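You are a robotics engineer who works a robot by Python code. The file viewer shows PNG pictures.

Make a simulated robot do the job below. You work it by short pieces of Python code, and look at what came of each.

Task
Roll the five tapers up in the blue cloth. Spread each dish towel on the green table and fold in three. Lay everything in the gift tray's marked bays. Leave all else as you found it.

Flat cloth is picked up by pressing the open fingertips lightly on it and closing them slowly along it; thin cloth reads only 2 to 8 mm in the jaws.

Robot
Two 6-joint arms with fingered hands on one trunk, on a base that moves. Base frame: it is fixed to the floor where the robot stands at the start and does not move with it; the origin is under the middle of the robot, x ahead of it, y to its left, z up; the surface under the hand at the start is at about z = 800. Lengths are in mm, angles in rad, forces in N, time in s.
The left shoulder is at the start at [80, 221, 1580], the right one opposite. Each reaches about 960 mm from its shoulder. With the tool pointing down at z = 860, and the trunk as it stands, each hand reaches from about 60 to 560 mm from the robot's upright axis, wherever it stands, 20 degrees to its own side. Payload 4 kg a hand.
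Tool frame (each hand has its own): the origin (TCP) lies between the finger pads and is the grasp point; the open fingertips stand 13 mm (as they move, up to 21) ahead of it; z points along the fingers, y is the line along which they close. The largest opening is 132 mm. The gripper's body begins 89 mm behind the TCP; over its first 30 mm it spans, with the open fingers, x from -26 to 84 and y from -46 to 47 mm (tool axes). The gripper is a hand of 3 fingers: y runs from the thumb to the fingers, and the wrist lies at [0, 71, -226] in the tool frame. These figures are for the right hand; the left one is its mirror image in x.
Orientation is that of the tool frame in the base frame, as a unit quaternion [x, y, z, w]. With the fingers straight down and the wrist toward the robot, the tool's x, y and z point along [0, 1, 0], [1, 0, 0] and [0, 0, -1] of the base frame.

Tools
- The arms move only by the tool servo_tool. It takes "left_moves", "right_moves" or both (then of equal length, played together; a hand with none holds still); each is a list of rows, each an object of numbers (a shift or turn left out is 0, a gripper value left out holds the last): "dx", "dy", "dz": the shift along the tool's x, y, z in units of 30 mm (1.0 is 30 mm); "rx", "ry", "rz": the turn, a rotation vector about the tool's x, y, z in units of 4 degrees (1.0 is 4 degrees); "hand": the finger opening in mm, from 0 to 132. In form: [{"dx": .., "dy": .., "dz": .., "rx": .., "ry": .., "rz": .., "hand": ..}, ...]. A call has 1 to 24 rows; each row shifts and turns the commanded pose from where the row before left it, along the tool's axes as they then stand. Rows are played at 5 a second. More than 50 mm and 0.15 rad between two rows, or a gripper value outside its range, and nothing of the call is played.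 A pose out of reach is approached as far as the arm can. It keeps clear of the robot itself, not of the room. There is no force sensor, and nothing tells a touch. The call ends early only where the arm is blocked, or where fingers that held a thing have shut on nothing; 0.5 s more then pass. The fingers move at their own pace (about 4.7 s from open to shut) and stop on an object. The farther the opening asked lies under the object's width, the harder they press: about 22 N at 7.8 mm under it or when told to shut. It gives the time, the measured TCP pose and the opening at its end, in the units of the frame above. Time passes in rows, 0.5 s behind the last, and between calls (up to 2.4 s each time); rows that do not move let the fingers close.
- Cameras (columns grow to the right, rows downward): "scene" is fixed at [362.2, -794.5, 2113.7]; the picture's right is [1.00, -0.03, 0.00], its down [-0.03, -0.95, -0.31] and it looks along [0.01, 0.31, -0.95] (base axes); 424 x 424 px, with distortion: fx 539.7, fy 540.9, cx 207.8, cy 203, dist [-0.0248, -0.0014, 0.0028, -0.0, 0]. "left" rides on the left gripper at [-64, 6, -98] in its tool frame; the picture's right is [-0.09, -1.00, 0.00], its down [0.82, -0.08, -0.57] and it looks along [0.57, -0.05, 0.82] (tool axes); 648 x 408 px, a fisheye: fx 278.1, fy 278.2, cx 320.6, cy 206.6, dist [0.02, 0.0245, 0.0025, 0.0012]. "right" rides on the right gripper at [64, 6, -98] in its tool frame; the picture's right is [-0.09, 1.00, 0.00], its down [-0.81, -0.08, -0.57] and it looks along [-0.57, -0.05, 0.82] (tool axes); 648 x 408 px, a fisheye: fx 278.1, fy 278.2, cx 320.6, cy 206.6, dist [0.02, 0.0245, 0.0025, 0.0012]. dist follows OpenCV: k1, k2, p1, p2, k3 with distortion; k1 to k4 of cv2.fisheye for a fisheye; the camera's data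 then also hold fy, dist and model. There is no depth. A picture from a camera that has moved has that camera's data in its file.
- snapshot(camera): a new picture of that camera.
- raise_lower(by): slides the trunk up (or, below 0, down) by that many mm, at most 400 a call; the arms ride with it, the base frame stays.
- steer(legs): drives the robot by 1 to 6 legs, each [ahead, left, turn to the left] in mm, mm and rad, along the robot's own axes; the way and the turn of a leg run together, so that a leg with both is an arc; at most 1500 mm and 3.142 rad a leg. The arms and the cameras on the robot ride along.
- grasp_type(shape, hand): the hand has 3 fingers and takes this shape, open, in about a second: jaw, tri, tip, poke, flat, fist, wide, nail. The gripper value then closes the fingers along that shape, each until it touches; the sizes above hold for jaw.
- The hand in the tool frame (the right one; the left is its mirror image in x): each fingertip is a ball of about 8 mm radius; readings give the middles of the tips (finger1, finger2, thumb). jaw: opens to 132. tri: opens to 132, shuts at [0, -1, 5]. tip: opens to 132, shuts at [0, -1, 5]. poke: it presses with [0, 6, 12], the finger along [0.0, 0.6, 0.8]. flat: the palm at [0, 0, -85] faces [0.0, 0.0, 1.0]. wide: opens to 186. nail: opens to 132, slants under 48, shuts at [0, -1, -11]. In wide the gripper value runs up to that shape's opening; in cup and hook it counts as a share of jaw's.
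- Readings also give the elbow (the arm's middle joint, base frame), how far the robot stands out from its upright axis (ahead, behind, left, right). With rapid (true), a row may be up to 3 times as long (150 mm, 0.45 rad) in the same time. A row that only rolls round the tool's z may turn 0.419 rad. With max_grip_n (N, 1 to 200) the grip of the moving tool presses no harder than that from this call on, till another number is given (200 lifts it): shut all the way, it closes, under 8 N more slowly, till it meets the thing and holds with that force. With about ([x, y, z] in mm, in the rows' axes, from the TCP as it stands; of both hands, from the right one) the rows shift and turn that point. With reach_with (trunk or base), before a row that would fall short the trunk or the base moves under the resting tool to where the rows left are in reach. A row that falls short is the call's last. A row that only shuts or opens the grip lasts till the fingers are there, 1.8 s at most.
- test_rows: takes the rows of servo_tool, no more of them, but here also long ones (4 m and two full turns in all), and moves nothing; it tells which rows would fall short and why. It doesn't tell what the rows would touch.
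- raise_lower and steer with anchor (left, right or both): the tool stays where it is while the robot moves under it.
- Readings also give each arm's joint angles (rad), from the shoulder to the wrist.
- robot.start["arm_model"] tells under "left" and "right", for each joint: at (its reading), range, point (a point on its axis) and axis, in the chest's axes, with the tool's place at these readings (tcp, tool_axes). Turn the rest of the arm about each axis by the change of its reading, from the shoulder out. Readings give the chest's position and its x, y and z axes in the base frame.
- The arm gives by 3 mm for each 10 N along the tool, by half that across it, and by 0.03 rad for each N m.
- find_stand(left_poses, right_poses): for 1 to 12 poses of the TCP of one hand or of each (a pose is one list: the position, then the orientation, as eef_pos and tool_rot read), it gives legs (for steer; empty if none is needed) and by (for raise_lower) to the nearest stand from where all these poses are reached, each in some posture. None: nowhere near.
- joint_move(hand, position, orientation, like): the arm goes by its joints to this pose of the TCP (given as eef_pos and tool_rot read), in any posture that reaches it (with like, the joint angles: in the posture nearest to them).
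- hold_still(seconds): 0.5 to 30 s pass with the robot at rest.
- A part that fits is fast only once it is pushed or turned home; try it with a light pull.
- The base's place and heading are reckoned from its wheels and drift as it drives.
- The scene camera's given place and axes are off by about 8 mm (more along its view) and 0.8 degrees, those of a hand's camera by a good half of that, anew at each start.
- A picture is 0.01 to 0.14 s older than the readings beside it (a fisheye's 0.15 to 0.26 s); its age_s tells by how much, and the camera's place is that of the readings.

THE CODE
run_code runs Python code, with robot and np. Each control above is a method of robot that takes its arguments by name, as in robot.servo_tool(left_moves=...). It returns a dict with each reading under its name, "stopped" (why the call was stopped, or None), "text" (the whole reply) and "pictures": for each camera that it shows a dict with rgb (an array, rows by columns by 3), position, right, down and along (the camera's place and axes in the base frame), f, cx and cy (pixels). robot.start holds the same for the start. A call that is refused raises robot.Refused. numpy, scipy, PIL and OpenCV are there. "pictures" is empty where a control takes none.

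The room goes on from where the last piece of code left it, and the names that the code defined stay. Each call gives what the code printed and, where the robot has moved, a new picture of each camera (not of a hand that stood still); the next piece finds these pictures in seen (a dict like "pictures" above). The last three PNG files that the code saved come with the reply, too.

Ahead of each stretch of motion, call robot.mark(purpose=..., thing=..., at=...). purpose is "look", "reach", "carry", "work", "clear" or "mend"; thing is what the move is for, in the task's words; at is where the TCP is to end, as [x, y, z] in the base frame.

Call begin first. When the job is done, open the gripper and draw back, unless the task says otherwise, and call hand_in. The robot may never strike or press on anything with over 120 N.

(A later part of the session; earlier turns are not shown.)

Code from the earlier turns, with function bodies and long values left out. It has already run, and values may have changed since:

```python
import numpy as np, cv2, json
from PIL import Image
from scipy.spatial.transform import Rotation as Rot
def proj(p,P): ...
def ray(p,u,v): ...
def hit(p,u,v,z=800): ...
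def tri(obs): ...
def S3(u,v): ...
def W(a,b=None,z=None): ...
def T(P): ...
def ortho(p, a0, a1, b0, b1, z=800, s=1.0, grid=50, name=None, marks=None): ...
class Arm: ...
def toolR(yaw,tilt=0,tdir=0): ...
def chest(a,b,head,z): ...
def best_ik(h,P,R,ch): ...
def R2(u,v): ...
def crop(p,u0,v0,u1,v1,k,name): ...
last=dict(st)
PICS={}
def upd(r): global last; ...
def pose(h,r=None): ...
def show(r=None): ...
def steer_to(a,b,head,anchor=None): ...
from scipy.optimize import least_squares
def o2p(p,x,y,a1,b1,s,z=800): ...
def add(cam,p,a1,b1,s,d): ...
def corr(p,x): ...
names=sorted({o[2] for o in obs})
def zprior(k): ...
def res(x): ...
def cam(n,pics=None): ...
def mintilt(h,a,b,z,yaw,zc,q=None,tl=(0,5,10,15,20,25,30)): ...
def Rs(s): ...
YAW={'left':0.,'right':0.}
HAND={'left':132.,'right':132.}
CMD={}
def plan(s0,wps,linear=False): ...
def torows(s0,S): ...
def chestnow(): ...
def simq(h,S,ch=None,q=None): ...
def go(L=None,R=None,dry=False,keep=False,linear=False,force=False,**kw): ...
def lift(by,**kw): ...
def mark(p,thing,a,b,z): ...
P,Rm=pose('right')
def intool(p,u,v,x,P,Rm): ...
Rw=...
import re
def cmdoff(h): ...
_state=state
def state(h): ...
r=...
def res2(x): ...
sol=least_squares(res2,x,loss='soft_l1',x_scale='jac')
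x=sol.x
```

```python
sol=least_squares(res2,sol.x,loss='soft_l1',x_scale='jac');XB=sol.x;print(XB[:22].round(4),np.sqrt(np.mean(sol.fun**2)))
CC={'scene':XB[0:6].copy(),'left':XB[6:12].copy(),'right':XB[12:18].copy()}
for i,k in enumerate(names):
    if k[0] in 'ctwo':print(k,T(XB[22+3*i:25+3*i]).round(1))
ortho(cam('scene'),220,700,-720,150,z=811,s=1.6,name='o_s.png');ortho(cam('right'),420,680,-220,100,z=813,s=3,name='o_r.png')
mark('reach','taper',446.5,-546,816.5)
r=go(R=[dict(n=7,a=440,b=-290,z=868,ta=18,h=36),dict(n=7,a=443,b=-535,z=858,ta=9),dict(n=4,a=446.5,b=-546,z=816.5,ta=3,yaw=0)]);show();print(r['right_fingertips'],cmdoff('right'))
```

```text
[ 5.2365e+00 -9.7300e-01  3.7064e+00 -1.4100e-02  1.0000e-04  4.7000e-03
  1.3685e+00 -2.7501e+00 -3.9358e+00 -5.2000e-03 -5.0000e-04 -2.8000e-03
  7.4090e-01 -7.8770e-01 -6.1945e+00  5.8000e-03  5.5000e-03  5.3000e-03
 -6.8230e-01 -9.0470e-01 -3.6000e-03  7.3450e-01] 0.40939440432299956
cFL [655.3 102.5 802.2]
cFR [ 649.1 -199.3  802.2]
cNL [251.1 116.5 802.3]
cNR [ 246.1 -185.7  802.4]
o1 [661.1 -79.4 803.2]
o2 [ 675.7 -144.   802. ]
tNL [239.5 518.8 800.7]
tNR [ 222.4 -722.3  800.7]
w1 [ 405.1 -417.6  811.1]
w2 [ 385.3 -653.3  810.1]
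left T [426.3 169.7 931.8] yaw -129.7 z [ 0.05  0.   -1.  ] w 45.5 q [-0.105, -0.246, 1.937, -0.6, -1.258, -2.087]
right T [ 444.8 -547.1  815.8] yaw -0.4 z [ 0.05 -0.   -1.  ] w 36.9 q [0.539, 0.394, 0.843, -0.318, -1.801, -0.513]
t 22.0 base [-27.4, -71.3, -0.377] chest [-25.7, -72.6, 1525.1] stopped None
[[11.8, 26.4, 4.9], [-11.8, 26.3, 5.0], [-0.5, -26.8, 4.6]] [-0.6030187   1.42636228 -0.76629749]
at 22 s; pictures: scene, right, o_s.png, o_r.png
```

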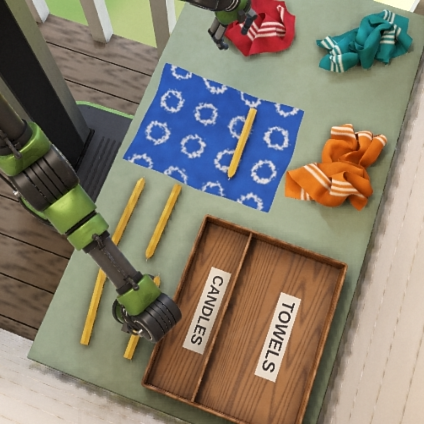

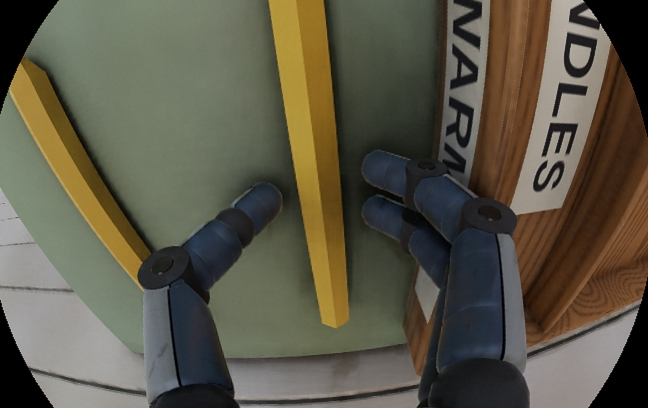

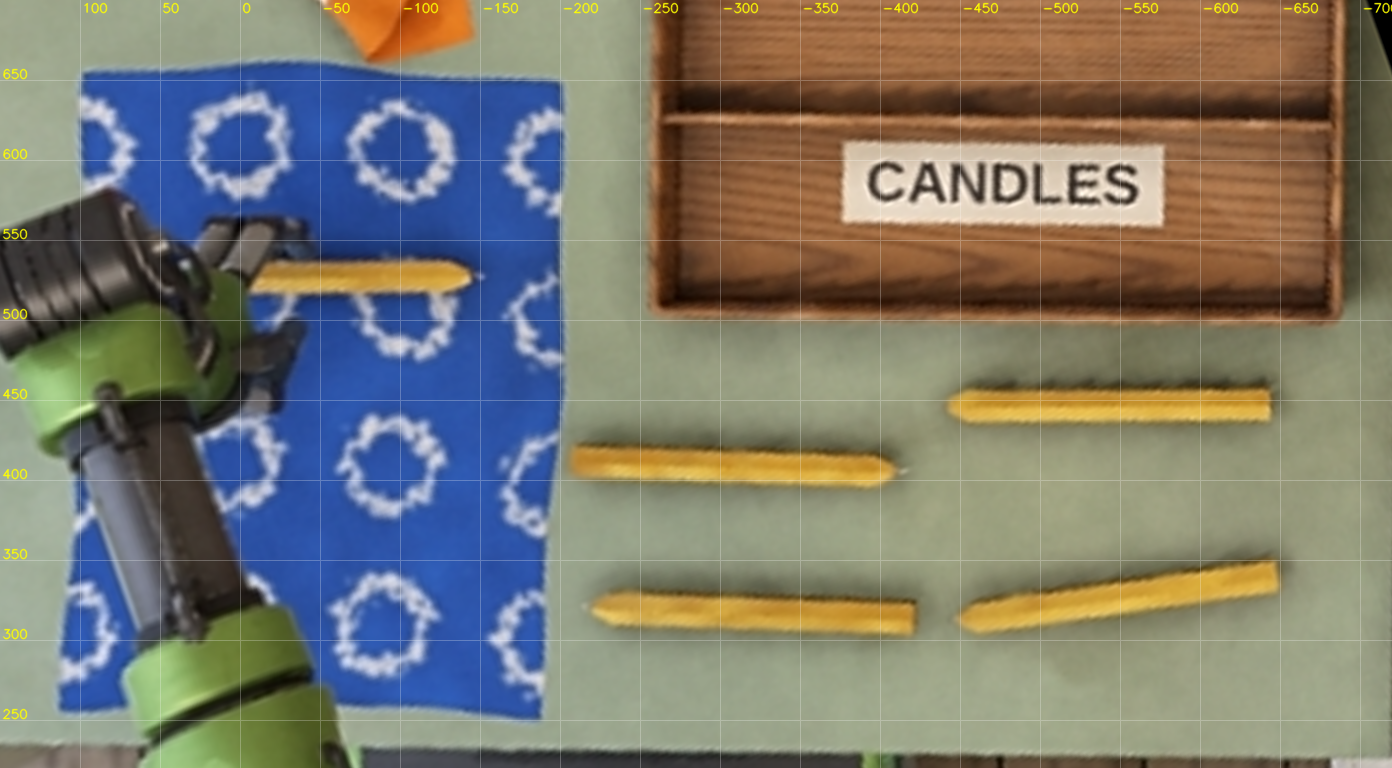

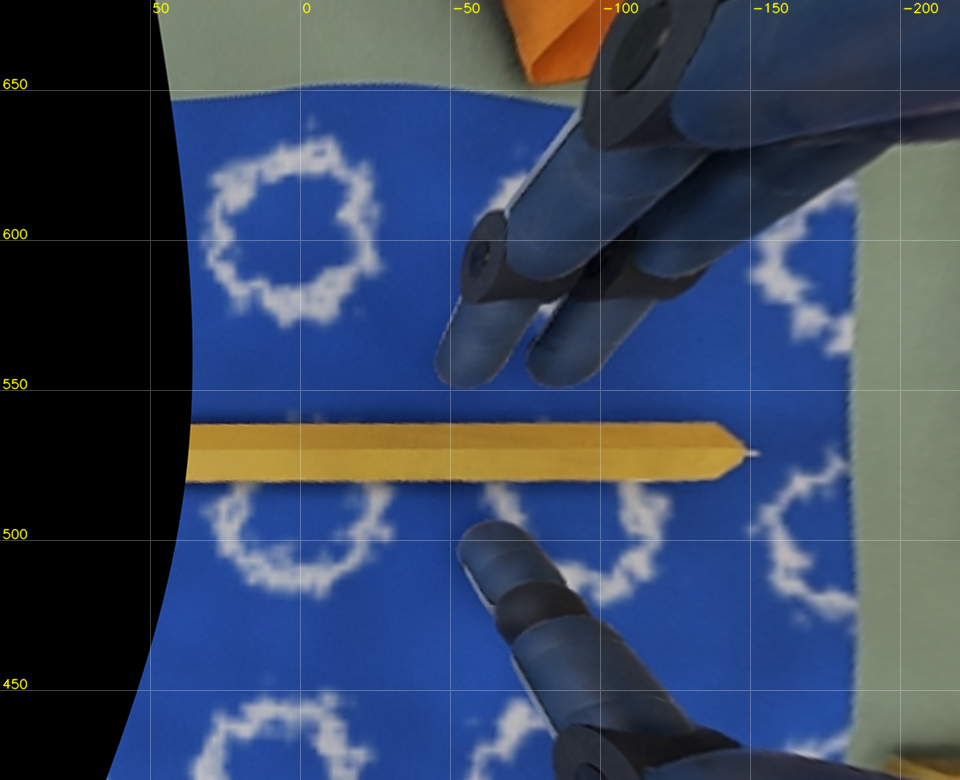

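```python
def heldc(h):
    t=np.array(last[h+'_fingertips']);return (t[:2].mean(0)+t[2])/2
def tcp_for(h,c,yaw,ta,tb=0):
    return np.array(c,float)-T(Rs([0,0,0,yaw,ta,tb])@heldc(h))
mark('reach','taper',446,-546,815.8)
r=go(R=[dict(n=1,a=446,h=0)],max_grip_n=12);print(r['right_gripper_width'],r['right_fingertips'])
assert 16<r['right_gripper_width']<23
P,Rm=pose('right');print('centre',T(P+Rm@heldc('right')))
a_,b_,z_=tcp_for('right',(481,-50,815.5),0,5)
mark('carry','taper',a_,b_,z_)
r=go(R=[dict(n=3,a=440,b=-538,z=862,ta=10),dict(n=7,a=435,b=-290,z=872,ta=19,yaw=0),dict(n=7,a=a_-3,b=-62,z=848,ta=9),dict(n=4,a=a_,b=b_,z=z_,ta=5)]);show();print(r['right_fingertips'],cmdoff('right'))
```

```text
24.2 [[11.9, 19.2, 4.7], [-12.1, 18.4, 5.6], [-0.1, -21.2, 4.7]]
Traceback (most recent call last):
  File "code21", line 8, in <module>
    assert 16<r['right_gripper_width']<23
           ^^^^^^^^^^^^^^^^^^^^^^^^^^^^^^
AssertionError
at 23 s; pictures: scene, right
```

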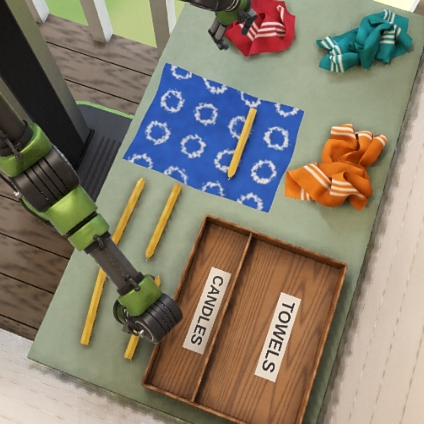

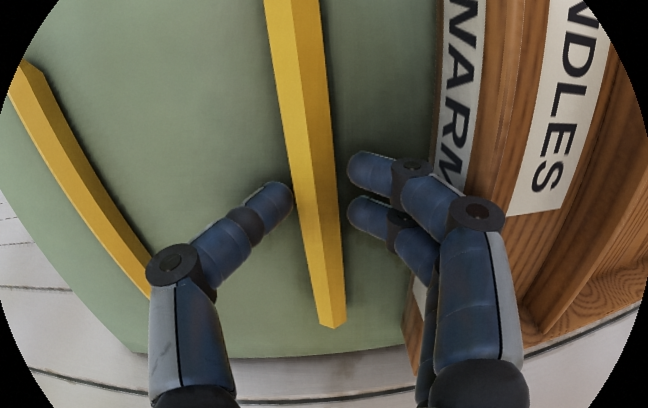

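```python
def grip(L=None,R=None,**kw):
    a={}
    if L is not None:a['left_moves']=[dict(hand=L)];HAND['left']=L
    if R is not None:a['right_moves']=[dict(hand=R)];HAND['right']=R
    r=upd(robot.servo_tool(**a,**kw))
    for h in HAND:
        if h in CMD:CMD[h][6]=HAND[h]
    return r
r=grip(R=0);print(r['right_gripper_width'],r['right_fingertips'])
assert 16<r['right_gripper_width']<23
P,Rm=pose('right');print('centre',T(P+Rm@heldc('right')))
a_,b_,z_=tcp_for('right',(480,-50,815.5),0,5)
mark('carry','taper',a_,b_,z_)
r=go(R=[dict(n=3,a=440,b=-538,z=862,ta=10),dict(n=7,a=435,b=-290,z=872,ta=19,yaw=0),dict(n=7,a=a_-3,b=-62,z=848,ta=9),dict(n=4,a=a_,b=b_,z=z_,ta=5)]);show();print(r['right_fingertips'],cmdoff('right'))
```

```text
19.8 [[12.5, 15.5, 5.2], [-12.1, 14.6, 4.9], [-0.3, -17.8, 2.6]]
centre [ 445.58059023 -547.0899893   811.20911736]
left T [426.9 170.6 931.4] yaw -129.7 z [ 0.05 -0.   -1.  ] w 45.5 q [-0.105, -0.248, 1.937, -0.6, -1.258, -2.087]
right T [479.4 -49.8 819.5] yaw 0.1 z [ 0.08  0.   -1.  ] w 19.0 q [-0.501, 0.469, 0.74, 0.286, -1.751, 0.476]
t 28.3 base [-27.4, -71.3, -0.377] chest [-24.1, -71.7, 1525.0] stopped None
[[12.3, 14.5, 3.7], [-12.1, 14.6, 4.9], [-0.3, -17.8, 2.6]] [-0.4680003  -0.19527091 -0.09952843]
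at 28 s; pictures: scene, right
```

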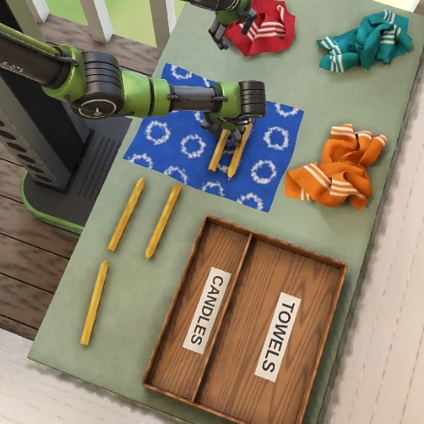

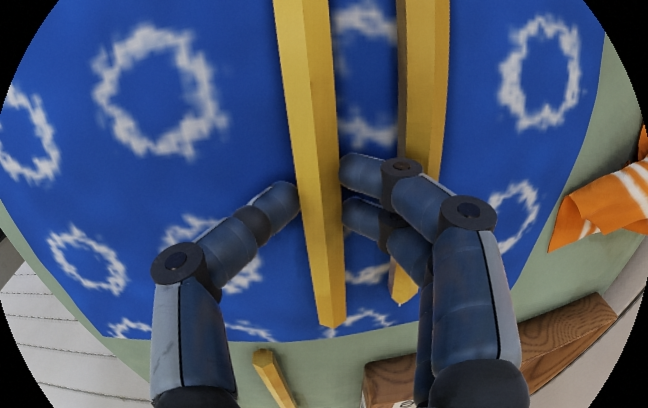

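```python
mark('clear','taper',479,-52,850)
r=go(R=[dict(n=1,z=818),dict(n=1,h=28),dict(n=3,a=478,b=-50,z=850,ta=9)])
PICS['t2']=r['pictures']
mark('reach','taper',325.5,-548,815.8)
r=go(R=[dict(n=7,a=410,b=-290,z=866,ta=19,h=38),dict(n=7,a=332,b=-535,z=852,ta=10,yaw=6),dict(n=4,a=326,b=-548,z=816.2,ta=2,yaw=7.3)]);show()
print(list(PICS['t2']))
ortho(cam('right',PICS['t2']),420,600,-200,60,z=813,s=3,name='o_r.png');
```

```text
left T [426.6 169.9 931.5] yaw -129.7 z [ 0.05  0.   -1.  ] w 45.5 q [-0.105, -0.246, 1.934, -0.6, -1.258, -2.087]
right T [ 328.6 -549.4  815.2] yaw 7.6 z [ 0.03  0.   -1.  ] w 38.0 q [0.672, 0.075, 1.281, -0.475, -1.819, -0.806]
t 34.7 base [-27.4, -71.3, -0.377] chest [-25.8, -72.4, 1525.1] stopped None
[]
at 35 s; pictures: scene, right, o_r.png
```

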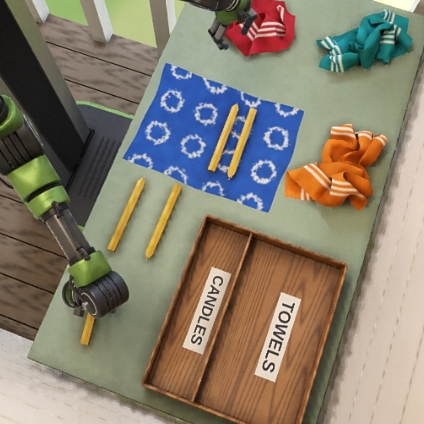

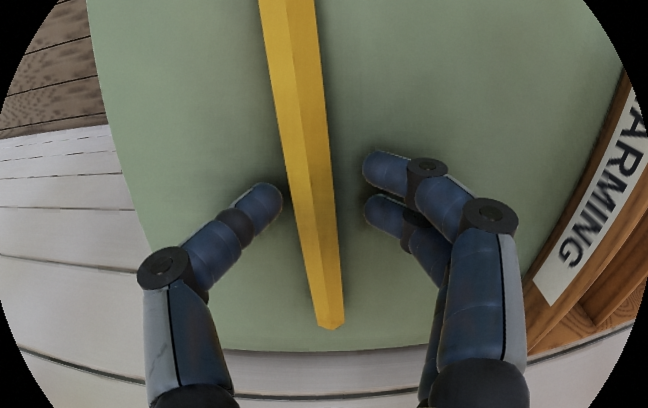

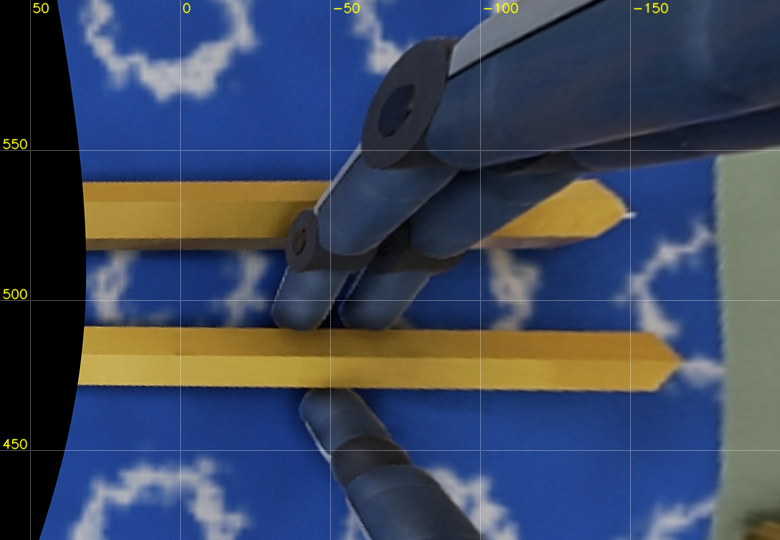

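```python
ortho(cam('scene'),420,620,-220,120,z=814,s=3,name='o_s.png')
mark('reach','taper',327,-549,815.5)
r=grip(R=0);print(r['right_gripper_width'],r['right_fingertips'])
assert 16<r['right_gripper_width']<23
P,Rm=pose('right');print('centre',T(P+Rm@heldc('right')))
a_,b_,z_=tcp_for('right',(503,-50,838),0,5)
mark('carry','taper',a_,b_,z_-5)
r=go(R=[dict(n=3,a=335,b=-538,z=858,ta=10),dict(n=7,a=410,b=-290,z=872,ta=19,yaw=2),dict(n=7,a=a_-5,b=-62,z=862,ta=9,yaw=0),dict(n=3,a=a_,b=b_,z=z_,ta=5)]);show();print(r['right_fingertips'],cmdoff('right'))
```

```text
17.9 [[11.3, 15.5, 5.2], [-11.7, 15.0, 5.0], [0.1, -18.0, 4.2]]
centre [ 326.41190653 -550.04252569  810.10531292]
STOPPED stopped in row 4 (right hand): the held thing left the tool; the commanded pose is now the measured one
left T [426.9 169.7 931.7] yaw -129.7 z [ 0.05  0.   -1.  ] w 45.5 q [-0.105, -0.244, 1.936, -0.6, -1.258, -2.087]
right T [ 339.5 -528.1  861.4] yaw 7.5 z [ 0.2   0.   -0.98] w 0.0 q [0.674, -0.056, 1.588, -0.38, -1.857, -0.84]
t 37.7 base [-27.4, -71.3, -0.377] chest [-25.7, -72.8, 1525.0] stopped stopped in row 4 (right hand): the held thing left the tool; the commanded pose is now the measured one
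[[12.2, 4.9, 5.6], [-11.8, 5.8, 4.3], [0.2, -8.2, 4.7]] [-0.08418173  0.34616127  0.20748865]
at 38 s; pictures: scene, right, o_s.png
```

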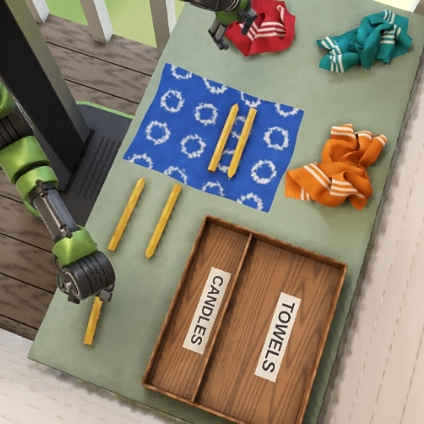

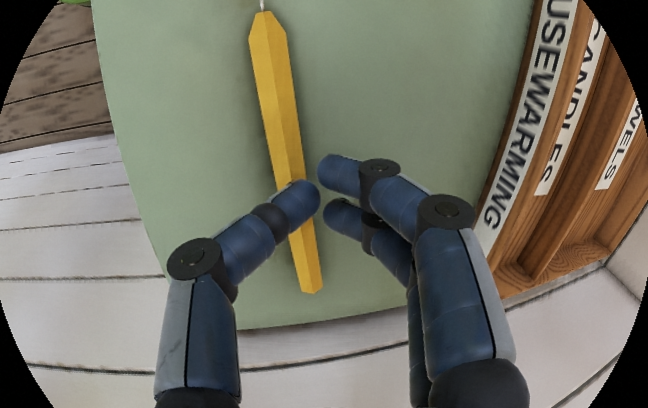

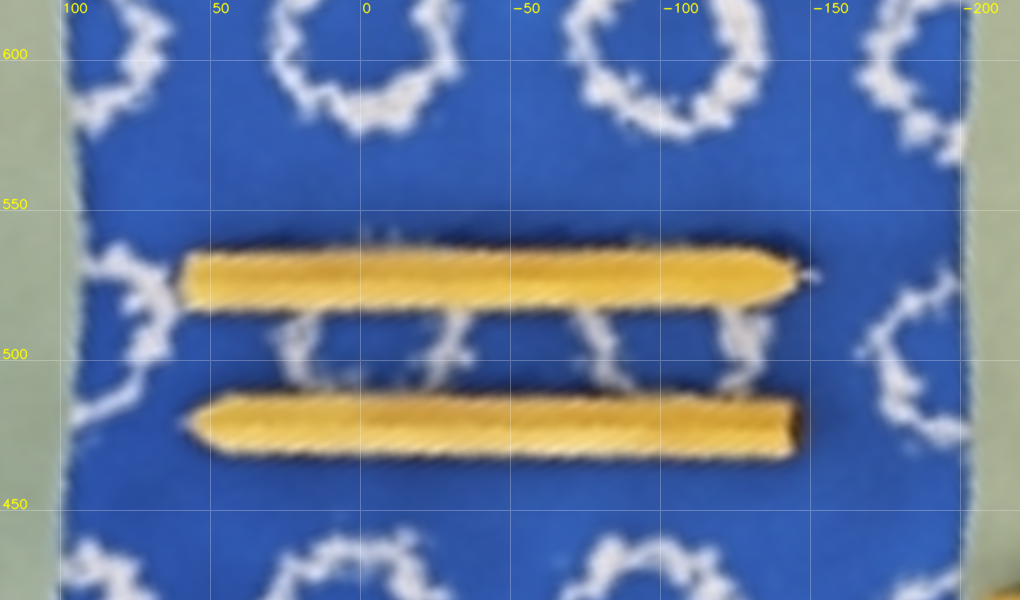

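```python
a=ortho(cam('right'),250,420,-680,-420,z=811,s=3);b=ortho(cam('scene'),250,420,-680,-420,z=811,s=3)
Image.fromarray(np.vstack([a,b])).save('o_r.png')
```

```text
at 38 s; pictures: o_r.png
```

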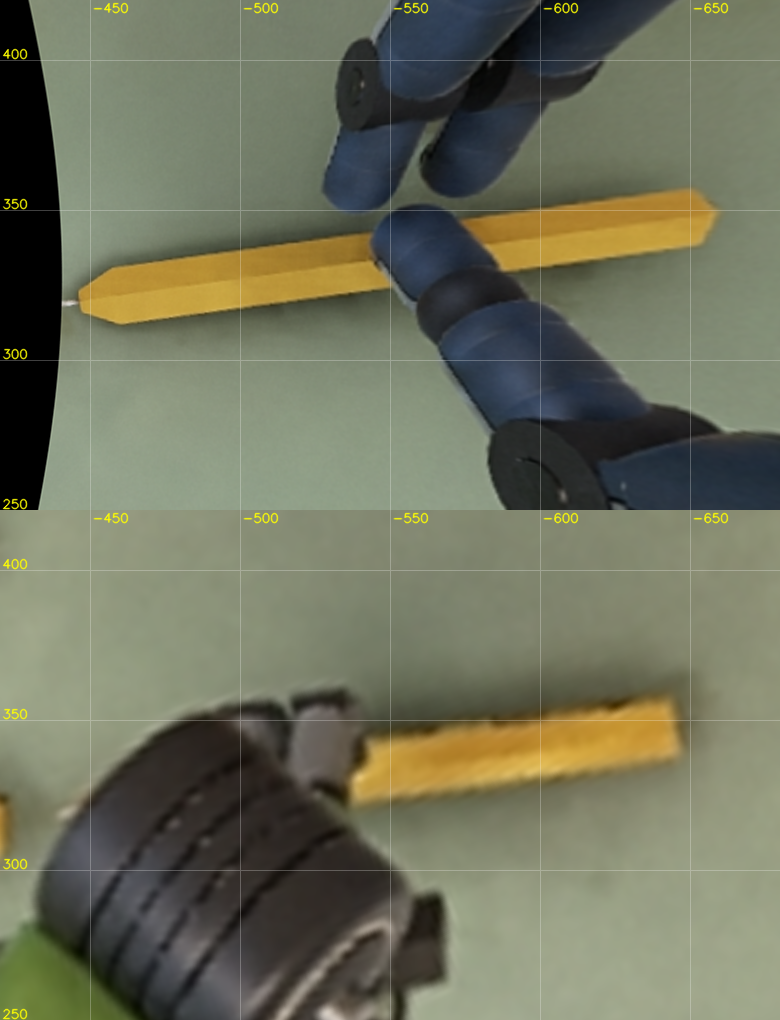

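```python
mark('mend','taper',334,-549,813)
r=go(R=[dict(n=6,a=334,b=-547,z=838,ta=4,yaw=8,h=38),dict(n=4,a=334,b=-549,z=812.8,ta=1)]);show()
r=grip(R=0,max_grip_n=12);print(r['right_gripper_width'],r['right_fingertips'],cmdoff('right'))
P,Rm=pose('right');print('centre',T(P+Rm@heldc('right')))
r=go(R=[dict(n=3,z=836,ta=3)]);print(r['right_gripper_width'],r['right_fingertips'])
```

```text
left T [426.5 169.9 931.6] yaw -129.7 z [ 0.05  0.   -1.  ] w 45.5 q [-0.105, -0.246, 1.936, -0.6, -1.258, -2.087]
right T [ 334.5 -549.3  814.8] yaw 8.0 z [ 0.02 -0.   -1.  ] w 38.0 q [0.653, 0.099, 1.246, -0.483, -1.829, -0.794]
t 40.1 base [-27.4, -71.3, -0.377] chest [-25.8, -72.1, 1525.1] stopped None
16.4 [[12.3, 11.9, 5.9], [-12.0, 14.1, 4.9], [-0.4, -21.1, 4.5]] [ 0.3153588   0.61410326 -2.05809123]
centre [ 330.35324753 -550.23021881  809.79146961]
15.9 [[12.5, 13.9, 5.9], [-12.0, 14.1, 4.9], [0.4, -19.0, 3.9]]
at 43 s; pictures: scene, right
```

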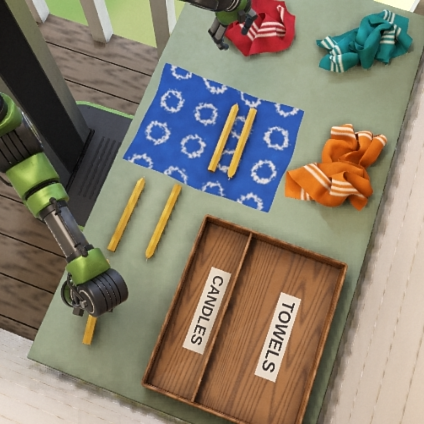

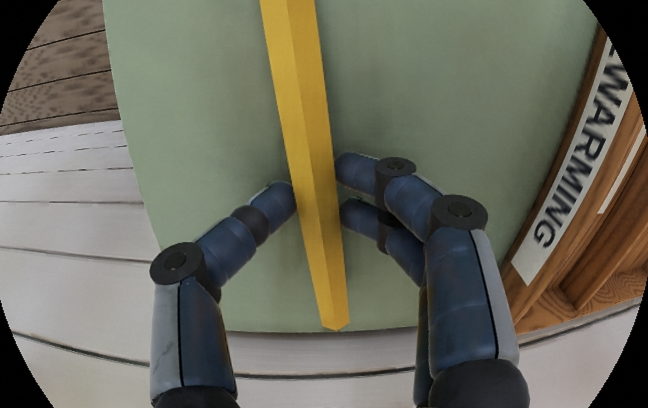

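```python
a_,b_,z_=tcp_for('right',(503,-48,833),0,4)
mark('carry','taper',a_,b_,z_)
r=go(R=[dict(n=3,a=345,b=-510,z=858,ta=10),dict(n=7,a=410,b=-290,z=872,ta=19,yaw=2),dict(n=7,a=a_-5,b=-62,z=862,ta=9,yaw=0),dict(n=4,a=a_,b=b_,z=z_,ta=4)]);show();print(r['right_fingertips'],cmdoff('right'))
```

```text
left T [427.  170.7 931.3] yaw -129.7 z [ 0.05 -0.   -1.  ] w 45.5 q [-0.105, -0.248, 1.937, -0.6, -1.258, -2.087]
right T [504.9 -47.4 840. ] yaw 0.1 z [ 0.08 -0.   -1.  ] w 16.1 q [-0.48, 0.546, 0.675, 0.279, -1.777, 0.464]
t 47.8 base [-27.4, -71.3, -0.377] chest [-23.8, -71.7, 1525.0] stopped None
[[11.2, 13.0, 5.3], [-12.0, 14.1, 4.9], [-1.0, -19.8, 3.9]] [-0.70910092 -0.11626141 -0.16735869]
at 48 s; pictures: scene, right
```

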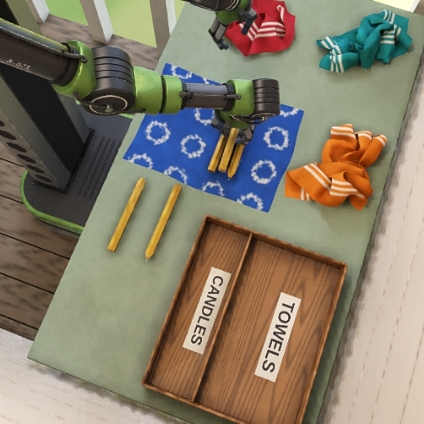

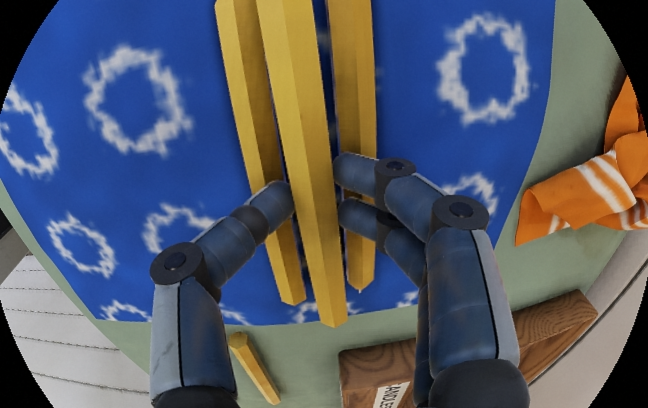

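```python
ca,cb,_=T(last['chest position'])
for zc in(1550,1560,1570):
    print(zc,[mintilt('right',a,b,z,0,zc,tl=range(0,30,2)) for a,b,z in((408,-307,814),(316,-322,814),(518,-49,838),(495,-49,850))])
mark('clear','taper',504,-48,872)
r=go(R=[dict(n=1,z=837.5),dict(n=1,h=27)])
r=lift(35);show()
```

```text
1550 [0, 0, 8, 2]
1560 [0, 0, 10, 4]
1570 [0, 0, 12, 6]
left T [426.1 170.1 965.6] yaw -129.7 z [ 0.05  0.   -1.  ] w 45.5 q [-0.106, -0.248, 1.934, -0.602, -1.257, -2.084]
right T [504.1 -47.7 871.7] yaw 0.1 z [ 0.08  0.   -1.  ] w 28.3 q [-0.48, 0.553, 0.649, 0.279, -1.758, 0.457]
t 50.8 base [-27.4, -71.3, -0.377] chest [-24.5, -71.6, 1560.5] stopped None
at 51 s; pictures: scene, right, left
```

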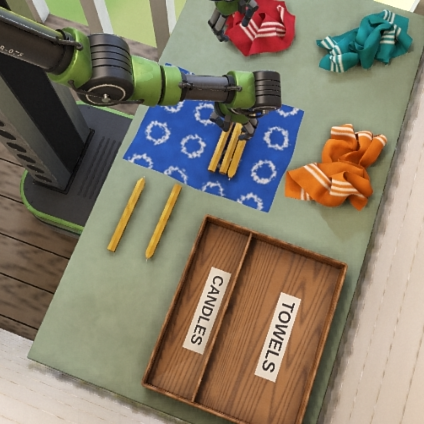

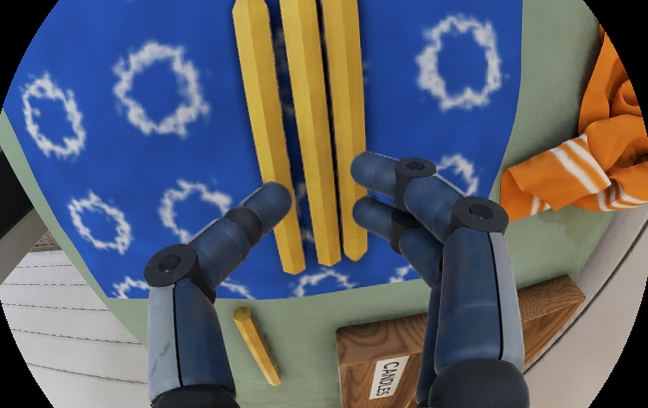

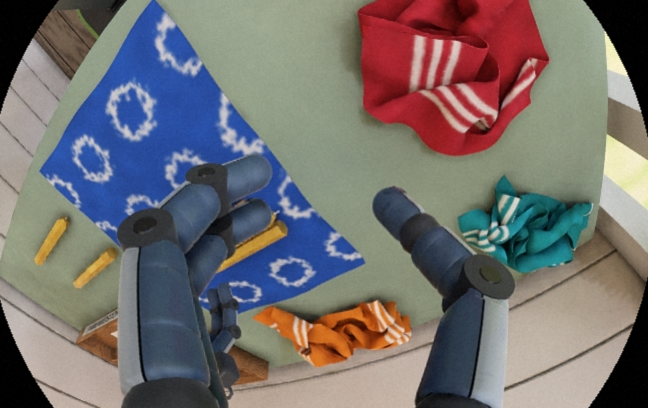

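```python
ortho(cam('right'),440,580,-180,70,z=813,s=4,name='o_r.png')
mark('reach','taper',408,-307,813.5)
r=go(R=[dict(n=7,a=415,b=-290,z=850,ta=10,yaw=-2,h=38),dict(n=4,a=408.5,b=-307,z=813.5,ta=1.5)]);show();print(cmdoff('right'))
```

```text
left T [426.4 169.9 966.4] yaw -129.7 z [ 0.05 -0.   -1.  ] w 45.5 q [-0.105, -0.246, 1.934, -0.6, -1.257, -2.086]
right T [ 407.3 -307.3  814.5] yaw -2.0 z [ 0.02  0.   -1.  ] w 39.8 q [0.037, 0.117, 1.11, 0.002, -1.908, 0.0]
t 53.5 base [-27.4, -71.3, -0.377] chest [-25.5, -71.9, 1560.4] stopped None
[ 0.57111834  0.81042248 -1.12384722]
at 54 s; pictures: scene, right, o_r.png
```

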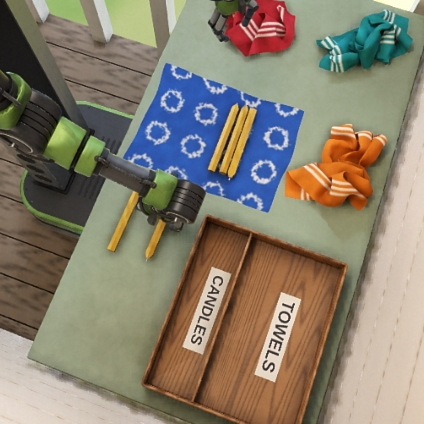

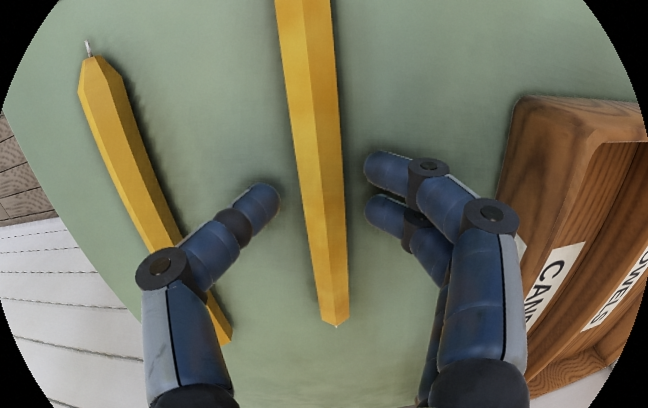

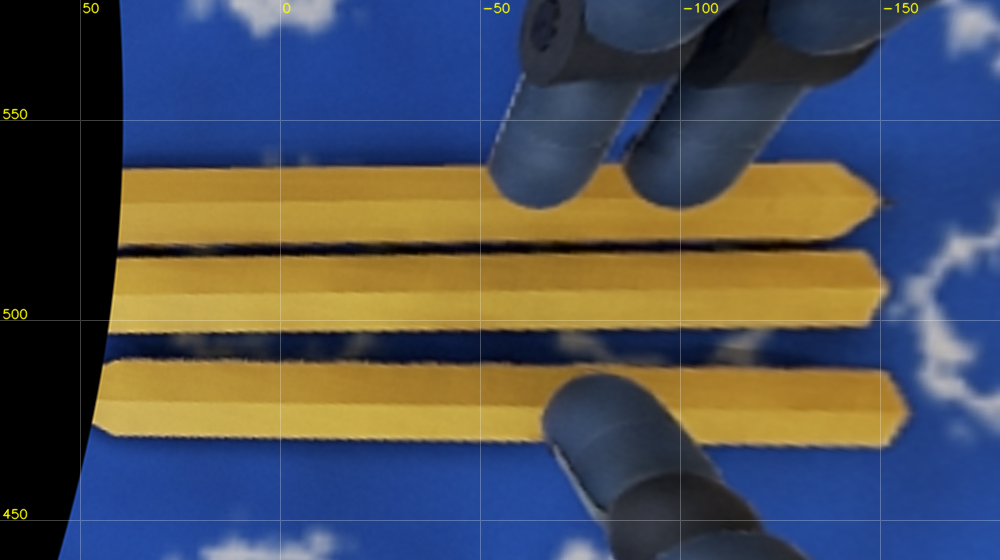

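```python
mark('reach','taper',408,-307,814)
r=grip(R=0);print(r['right_gripper_width'],r['right_fingertips'])
assert 15<r['right_gripper_width']<23
a_,b_,z_=tcp_for('right',(518,-46,835),0.4,10)
mark('carry','taper',a_,b_,z_)
r=go(R=[dict(n=3,z=838,ta=4),dict(n=4,a=440,b=-210,z=868,ta=14,yaw=-1),dict(n=5,a=a_-5,b=-58,z=864,ta=11,yaw=0.4),dict(n=4,a=a_,b=b_,z=z_,ta=10)]);show();print(r['right_fingertips'],cmdoff('right'))
```

```text
19.5 [[11.6, 15.8, 4.0], [-12.3, 14.7, 5.6], [-0.1, -17.5, 2.9]]
left T [427.1 170.8 966.5] yaw -129.7 z [ 0.05 -0.   -1.  ] w 45.5 q [-0.105, -0.248, 1.937, -0.6, -1.257, -2.087]
right T [519.  -45.9 839. ] yaw 0.4 z [ 0.18 -0.01 -0.98] w 19.5 q [-0.494, 0.632, 0.41, 0.232, -1.51, 0.424]
t 59.1 base [-27.4, -71.3, -0.377] chest [-23.7, -71.7, 1560.3] stopped None
[[11.6, 15.8, 4.0], [-12.3, 14.7, 5.6], [-0.1, -17.5, 2.9]] [-0.47565941 -0.41504083  0.32204971]
at 59 s; pictures: scene, right
```

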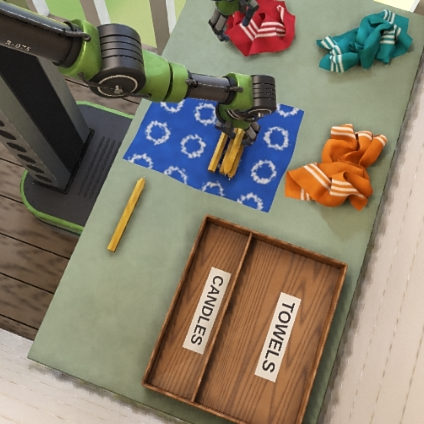

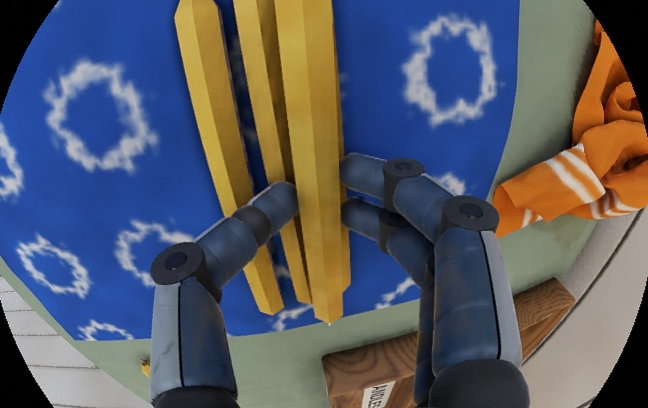

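```python
mark('clear','taper',516,-48,872)
r=go(R=[dict(n=1,z=836.5),dict(n=1,h=28),dict(n=3,a=516,b=-47,z=872,ta=11)])
mark('reach','taper',316.5,-322,813.5)
r=go(R=[dict(n=9,a=325,b=-308,z=850,ta=10,yaw=-2,h=38),dict(n=4,a=316.5,b=-322,z=813.5,ta=1.5)]);show();print(cmdoff('right'))
```

```text
right n 5 step 16 rot 0.006 ikerr 913.6 at [2, 3, 4] qmin [-0.49  0.49  0.21 -2.86 -1.41 -2.68] qmax [-0.39  0.87  0.77  0.23  1.92  0.39] dq 3.33
Traceback (most recent call last):
  File "code31", line 3, in <module>
    r=go(R=[dict(n=1,z=836.5),dict(n=1,h=28),dict(n=3,a=516,b=-47,z=872,ta=11)])
  File "code10", line 56, in go
    if not ok: raise Exception('plan not played')
               ^^^^^^^^^^^^^^^^^^^^^^^^^^^^^^^^^^
Exception: plan not played
at 59 s; pictures: scene
```

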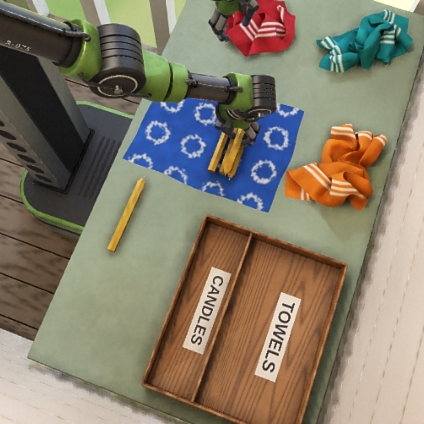

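```python
def _ik(s,p,R,q,it=80):
    q=np.array(q,float);lam=100.
    def ev(q):
        pc,Rc,pts,axs=s.fk(q,True);return np.r_[p-pc,300*Rot.from_matrix(R@Rc.T).as_rotvec()],np.vstack([np.cross(axs,pc-pts).T,300*axs.T])
    e,J=ev(q);lo=s.rng[:,0].copy();lo[2]=.3
    for k in range(it):
        ne=np.linalg.norm(e)
        if ne<.2:break
        dq=np.linalg.solve(J.T@J+lam*np.eye(6),J.T@e);m=np.abs(dq).max()
        if m>.3:dq*=.3/m
        q2=np.clip(q+dq,lo,s.rng[:,1]);e2,J2=ev(q2)
        if np.linalg.norm(e2)<ne: q,e,J=q2,e2,J2;lam=max(lam/3,1)
        else:
            lam*=5
            if lam>1e7:break
    return q,np.linalg.norm(e)
Arm.ik=_ik
mark('clear','taper',516,-48,872)
r=go(R=[dict(n=1,z=836.5),dict(n=1,h=28),dict(n=3,a=516,b=-47,z=872,ta=11)])
mark('reach','taper',316.5,-322,813.5)
r=go(R=[dict(n=9,a=325,b=-308,z=850,ta=10,yaw=-2,h=38),dict(n=4,a=316.5,b=-322,z=813.5,ta=1.5)]);show();print(cmdoff('right'))
```

```text
left T [427.1 170.2 966.5] yaw -129.7 z [ 0.05  0.   -1.  ] w 45.5 q [-0.103, -0.244, 1.934, -0.6, -1.257, -2.087]
right T [ 317.3 -322.4  814.8] yaw -2.0 z [ 0.02  0.   -1.  ] w 38.5 q [0.099, -0.134, 1.393, -0.037, -1.93, -0.063]
t 64.3 base [-27.4, -71.3, -0.377] chest [-25.4, -72.1, 1560.4] stopped None
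[ 0.04205238  0.41304718 -1.69572195]
at 64 s; pictures: scene, right
```

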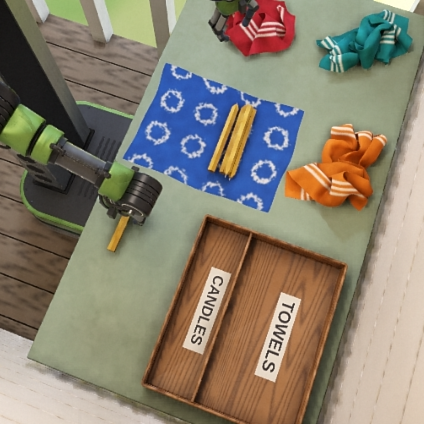

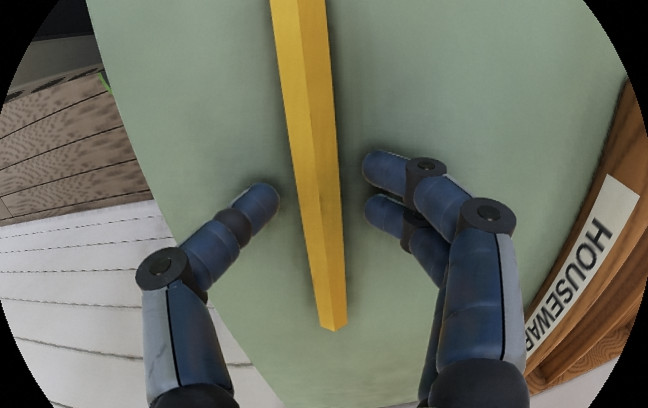

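```python
ortho(cam('scene'),420,620,-220,120,z=820,s=3,name='o_s.png')
mark('reach','taper',317,-322,814)
r=grip(R=0);print(r['right_gripper_width'],r['right_fingertips'])
assert 15<r['right_gripper_width']<23
a_,b_,z_=tcp_for('right',(493,-46,849),0,14)
mark('carry','taper',a_,b_,z_)
r=go(R=[dict(n=3,z=838,ta=5),dict(n=5,a=385,b=-210,z=868,ta=15,yaw=-1),dict(n=5,a=a_-8,b=-58,z=872,ta=14,yaw=0),dict(n=3,a=a_,b=b_,z=z_,ta=14)]);show();print(r['right_fingertips'],cmdoff('right'))
```

```text
17.7 [[12.0, 14.1, 5.4], [-12.3, 14.4, 4.2], [0.1, -19.8, 4.6]]
left T [427.1 170.8 966.4] yaw -129.7 z [ 0.05  0.   -1.  ] w 45.5 q [-0.105, -0.246, 1.936, -0.6, -1.257, -2.087]
right T [494.3 -45.7 855.7] yaw -0.1 z [ 0.25 -0.   -0.97] w 16.9 q [-0.532, 0.379, 0.904, 0.223, -1.669, 0.515]
t 69.7 base [-27.4, -71.3, -0.377] chest [-24.0, -71.6, 1560.3] stopped None
[[12.0, 14.1, 5.4], [-12.3, 14.4, 4.2], [-0.3, -18.0, 3.3]] [-0.62185157  0.11664669 -0.7392861 ]
at 70 s; pictures: scene, right, o_s.png
```

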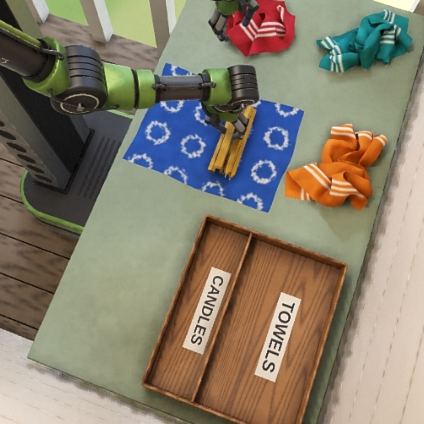

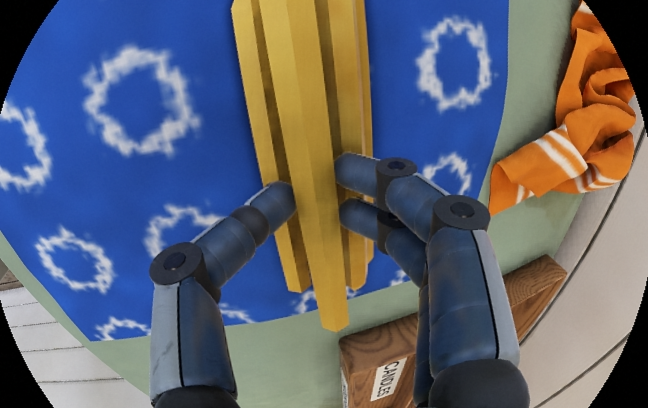

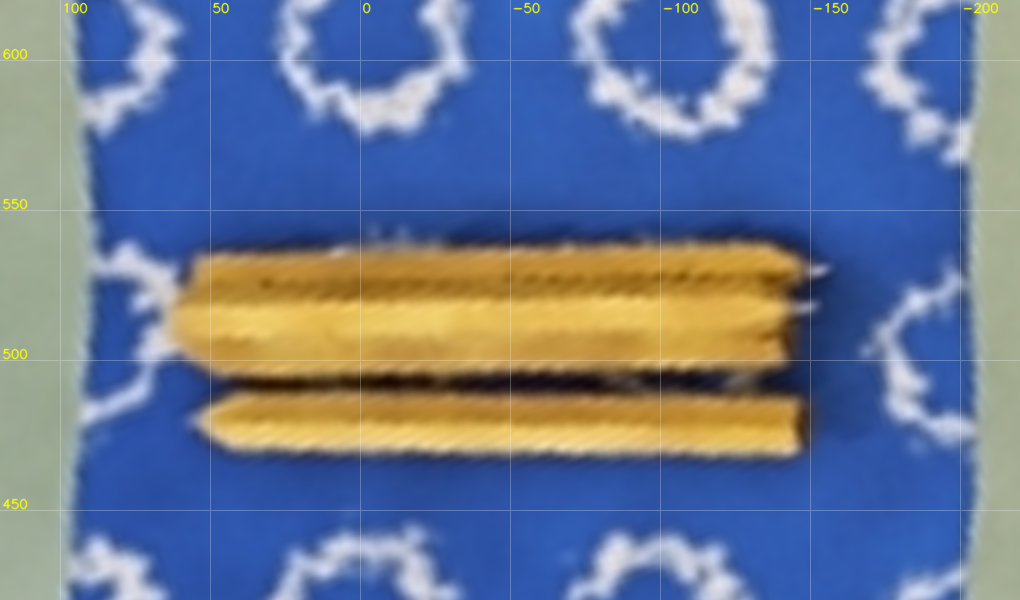

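```python
mark('clear','taper',497,-50,885)
r=go(R=[dict(n=2,a=493,z=850),dict(n=1,h=28),dict(n=3,a=497,b=-50,z=885,ta=14)])
for zc in(1520,1490,1460,1430,1400):
    print(zc,[mintilt('right',a,b,z,0,zc,tl=range(0,40,2)) for a,b,z in((628,-135,814),(570,-135,880),(480,-135,860),(280,-135,814),(450,-135,980),(620,-135,830))],[mintilt('left',a,b,z,-180,zc,q=[-.3,0,1.5,-.4,-1,-2.5],tl=range(0,40,2)) for a,b,z in((628,35,814),(570,35,880),(480,35,860),(280,35,814),(450,35,980),(620,35,830))])
```

```text
1520 [24, 0, 10, 0, 34, 20] [0, 0, 0, 0, 0, 0]
1490 [18, 14, 18, 6, 38, 14] [0, 0, 0, 0, 0, 0]
1460 [12, 22, 24, 12, None, 8] [0, 0, 0, 0, 0, 0]
1430 [8, 30, 28, 16, None, 4] [0, 0, 0, 0, 0, 0]
1400 [4, 34, 34, 22, None, 0] [0, 0, 0, 0, 0, 0]
at 72 s; pictures: scene, right
```

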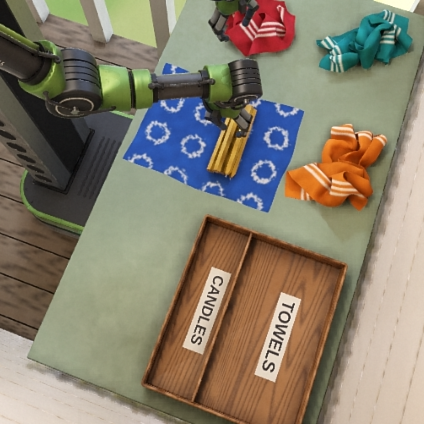

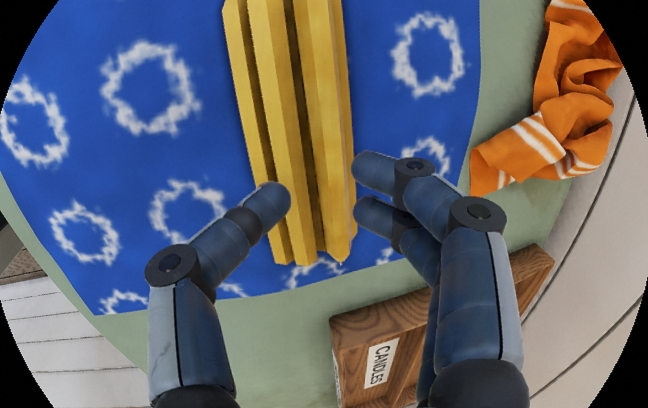

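```python
Rw=[dict(n=8,a=505,b=-120,z=900,yaw=58,ta=10,h=30),dict(n=8,a=560,b=-140,z=912,yaw=122,ta=5),dict(n=8,a=627,b=-135,z=918,yaw=180,ta=0)]
Lw=[dict(n=12,a=500,b=140,z=945,yaw=-145,ta=0,h=30),dict(n=12,a=632,b=38,z=918,yaw=-180,ta=0)]
go(Lw,Rw,dry=True);
```

```text
left n 24 step 18 rot 0.065 ikerr 0.2 at [] qmin [-0.23 -0.22  1.13 -0.6  -1.26 -2.83] qmax [-0.11  0.33  1.91 -0.2  -0.79 -2.09] dq 0.06
right n 24 step 11 rot 0.156 ikerr 0.0 at [] qmin [-0.51  0.28  1.02 -0.75 -1.93 -2.68] qmax [-0.32  0.36  1.18  0.18 -0.8   0.45] dq 0.18
every row is in reach
left fingertips at the last pose, as now bent (base frame): [[577.0, -175.0, 914.0], [569.0, -198.0, 913.0], [631.0, -209.0, 915.0]]
right fingertips at the last pose, as now bent (base frame): [[508.0, -360.0, 911.0], [517.0, -338.0, 912.0], [554.0, -366.0, 913.0]]
at 72 s; pictures: scene
```

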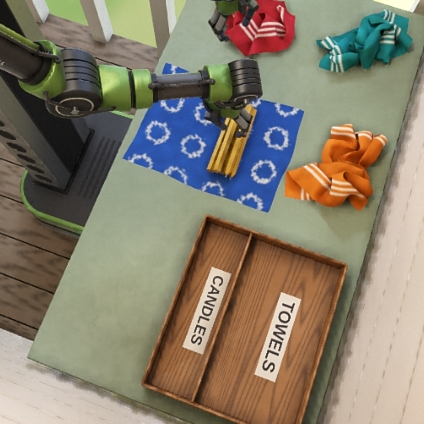

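```python
def rowcost(s0,S,k=1):
    rows=torows(s0,S)
    return np.array([max(30*np.linalg.norm([r['dx'],r['dy'],r['dz']])/(47.5*k),np.radians(4)*np.linalg.norm([r['rx'],r['ry'],r['rz']])/(.143*k)) for r in rows])
def go(L=None,R=None,dry=False,linear=False,force=False,ch=None,**kw):
    S={};s0={};k=3 if kw.get('rapid') else 1
    for h,w in(('left',L),('right',R)):
        if w is None:continue
        s0[h]=state(h);S[h]=plan(s0[h],w,linear)
    n=max(len(v) for v in S.values())
    for h in S:S[h]=np.vstack([S[h]]+[S[h][-1:]]*(n-len(S[h])))
    c=np.max([rowcost(s0[h],S[h],k) for h in S],0)
    if c.max()>1.03:
        cum=np.r_[0,np.cumsum(np.maximum(c,1))];m=int(np.ceil(cum[-1]));t=np.interp(np.arange(1,m+1)*cum[-1]/m,cum,np.arange(n+1))
        for h in S:
            F=np.vstack([s0[h],S[h]]);G=np.stack([np.interp(t,np.arange(n+1),F[:,i]) for i in range(7)],1);G[:,6]=F[np.ceil(t-1e-6).astype(int),6];S[h]=G
        n=m
    rows={};ok=True
    for h in S:
        rows[h]=torows(s0[h],S[h]);Q,E=simq(h,S[h],ch)
        if dry or E.max()>2: print(h,'n',n,'ikerr',E.max().round(1),'at',np.where(E>2)[0].tolist(),'qmin',Q.min(0).round(2),'qmax',Q.max(0).round(2),'dq',np.abs(np.diff(Q,axis=0)).max().round(2) if n>1 else 0)
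        if E.max()>2 and not force: ok=False
    if dry:
        print(robot.test_rows(**{h+'_moves':rows[h][:24] for h in rows})['text'].split('left fingertips')[0].split('right fingertips')[0][:600])
        return S
    if not ok: raise Exception('plan not played')
    for i in range(0,n,24):
        r=upd(robot.servo_tool(**{h+'_moves':rows[h][i:i+24] for h in rows},**kw))
        for h in S: j=min(n,i+24)-1;CMD[h]=S[h][j].copy();YAW[h]=CMD[h][3];HAND[h]=CMD[h][6]
        if r['stopped']: print('STOPPED',r['stopped']);break
    return r
mark('reach','blue cloth',627,-135,835)
r=go(Lw,Rw,linear=True);show()
r=lift(-85);show()
```

```text
left T [631.8  37.7 918.8] yaw 180.0 z [ 0.  0. -1.] w 29.1 q [-0.227, 0.314, 1.162, -0.208, -0.798, -2.827]
right T [ 627.6 -136.2  917.4] yaw -179.9 z [ 0. -0. -1.] w 29.1 q [-0.326, 0.346, 1.114, -0.295, -0.805, -2.683]
t 78.2 base [-27.4, -71.3, -0.377] chest [-23.2, -72.9, 1560.3] stopped None
left T [631.6  37.6 834.4] yaw 180.0 z [ 0.  0. -1.] w 29.1 q [-0.227, 0.314, 1.164, -0.206, -0.799, -2.829]
right T [ 627.2 -136.4  832.7] yaw -179.9 z [ 0. -0. -1.] w 29.1 q [-0.326, 0.346, 1.115, -0.295, -0.806, -2.684]
t 79.9 base [-27.4, -71.3, -0.377] chest [-23.6, -72.9, 1475.1] stopped None
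at 80 s; pictures: scene, right, left
```

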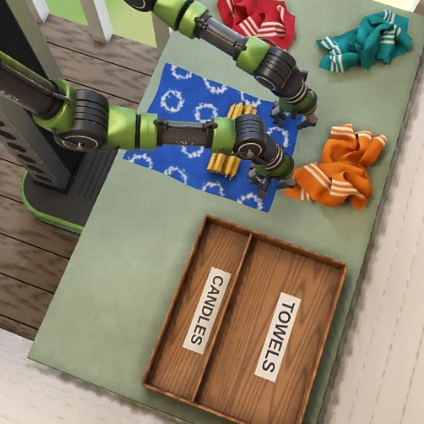

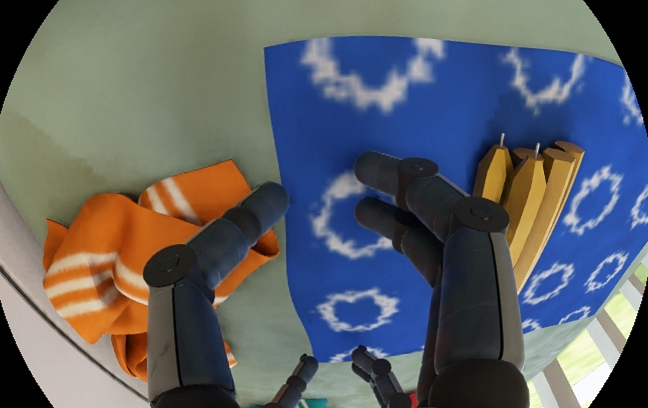

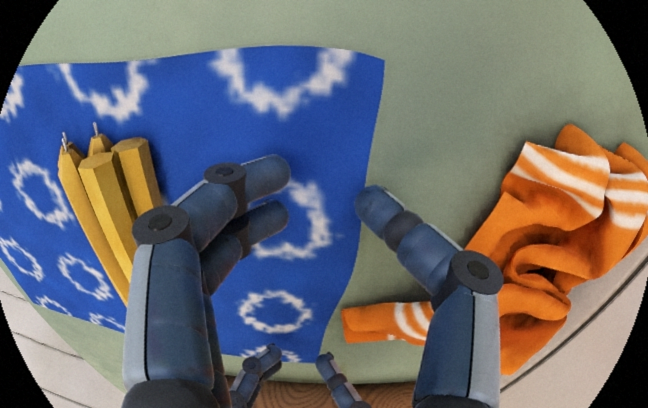

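```python
def tipsT(h):
    P,R=pose(h);return T(np.array(last[h+'_fingertips'])@R.T+P)
a=ortho(cam('left'),540,720,-60,140,z=803,s=3.5,marks=tipsT('left'));b=ortho(cam('right'),540,720,-230,-30,z=803,s=3.5,marks=tipsT('right'))
Image.fromarray(np.hstack([a,b])).save('o_r.png');print(tipsT('left').round(1),tipsT('right').round(1))
```

```text
[[609.4  50.  828.9]
 [609.3  25.8 829.3]
 [655.6  36.8 831. ]] [[ 604.4 -149.3  826.8]
 [ 604.4 -123.9  828.3]
 [ 651.5 -136.1  828.8]]
at 80 s; pictures: o_r.png
```

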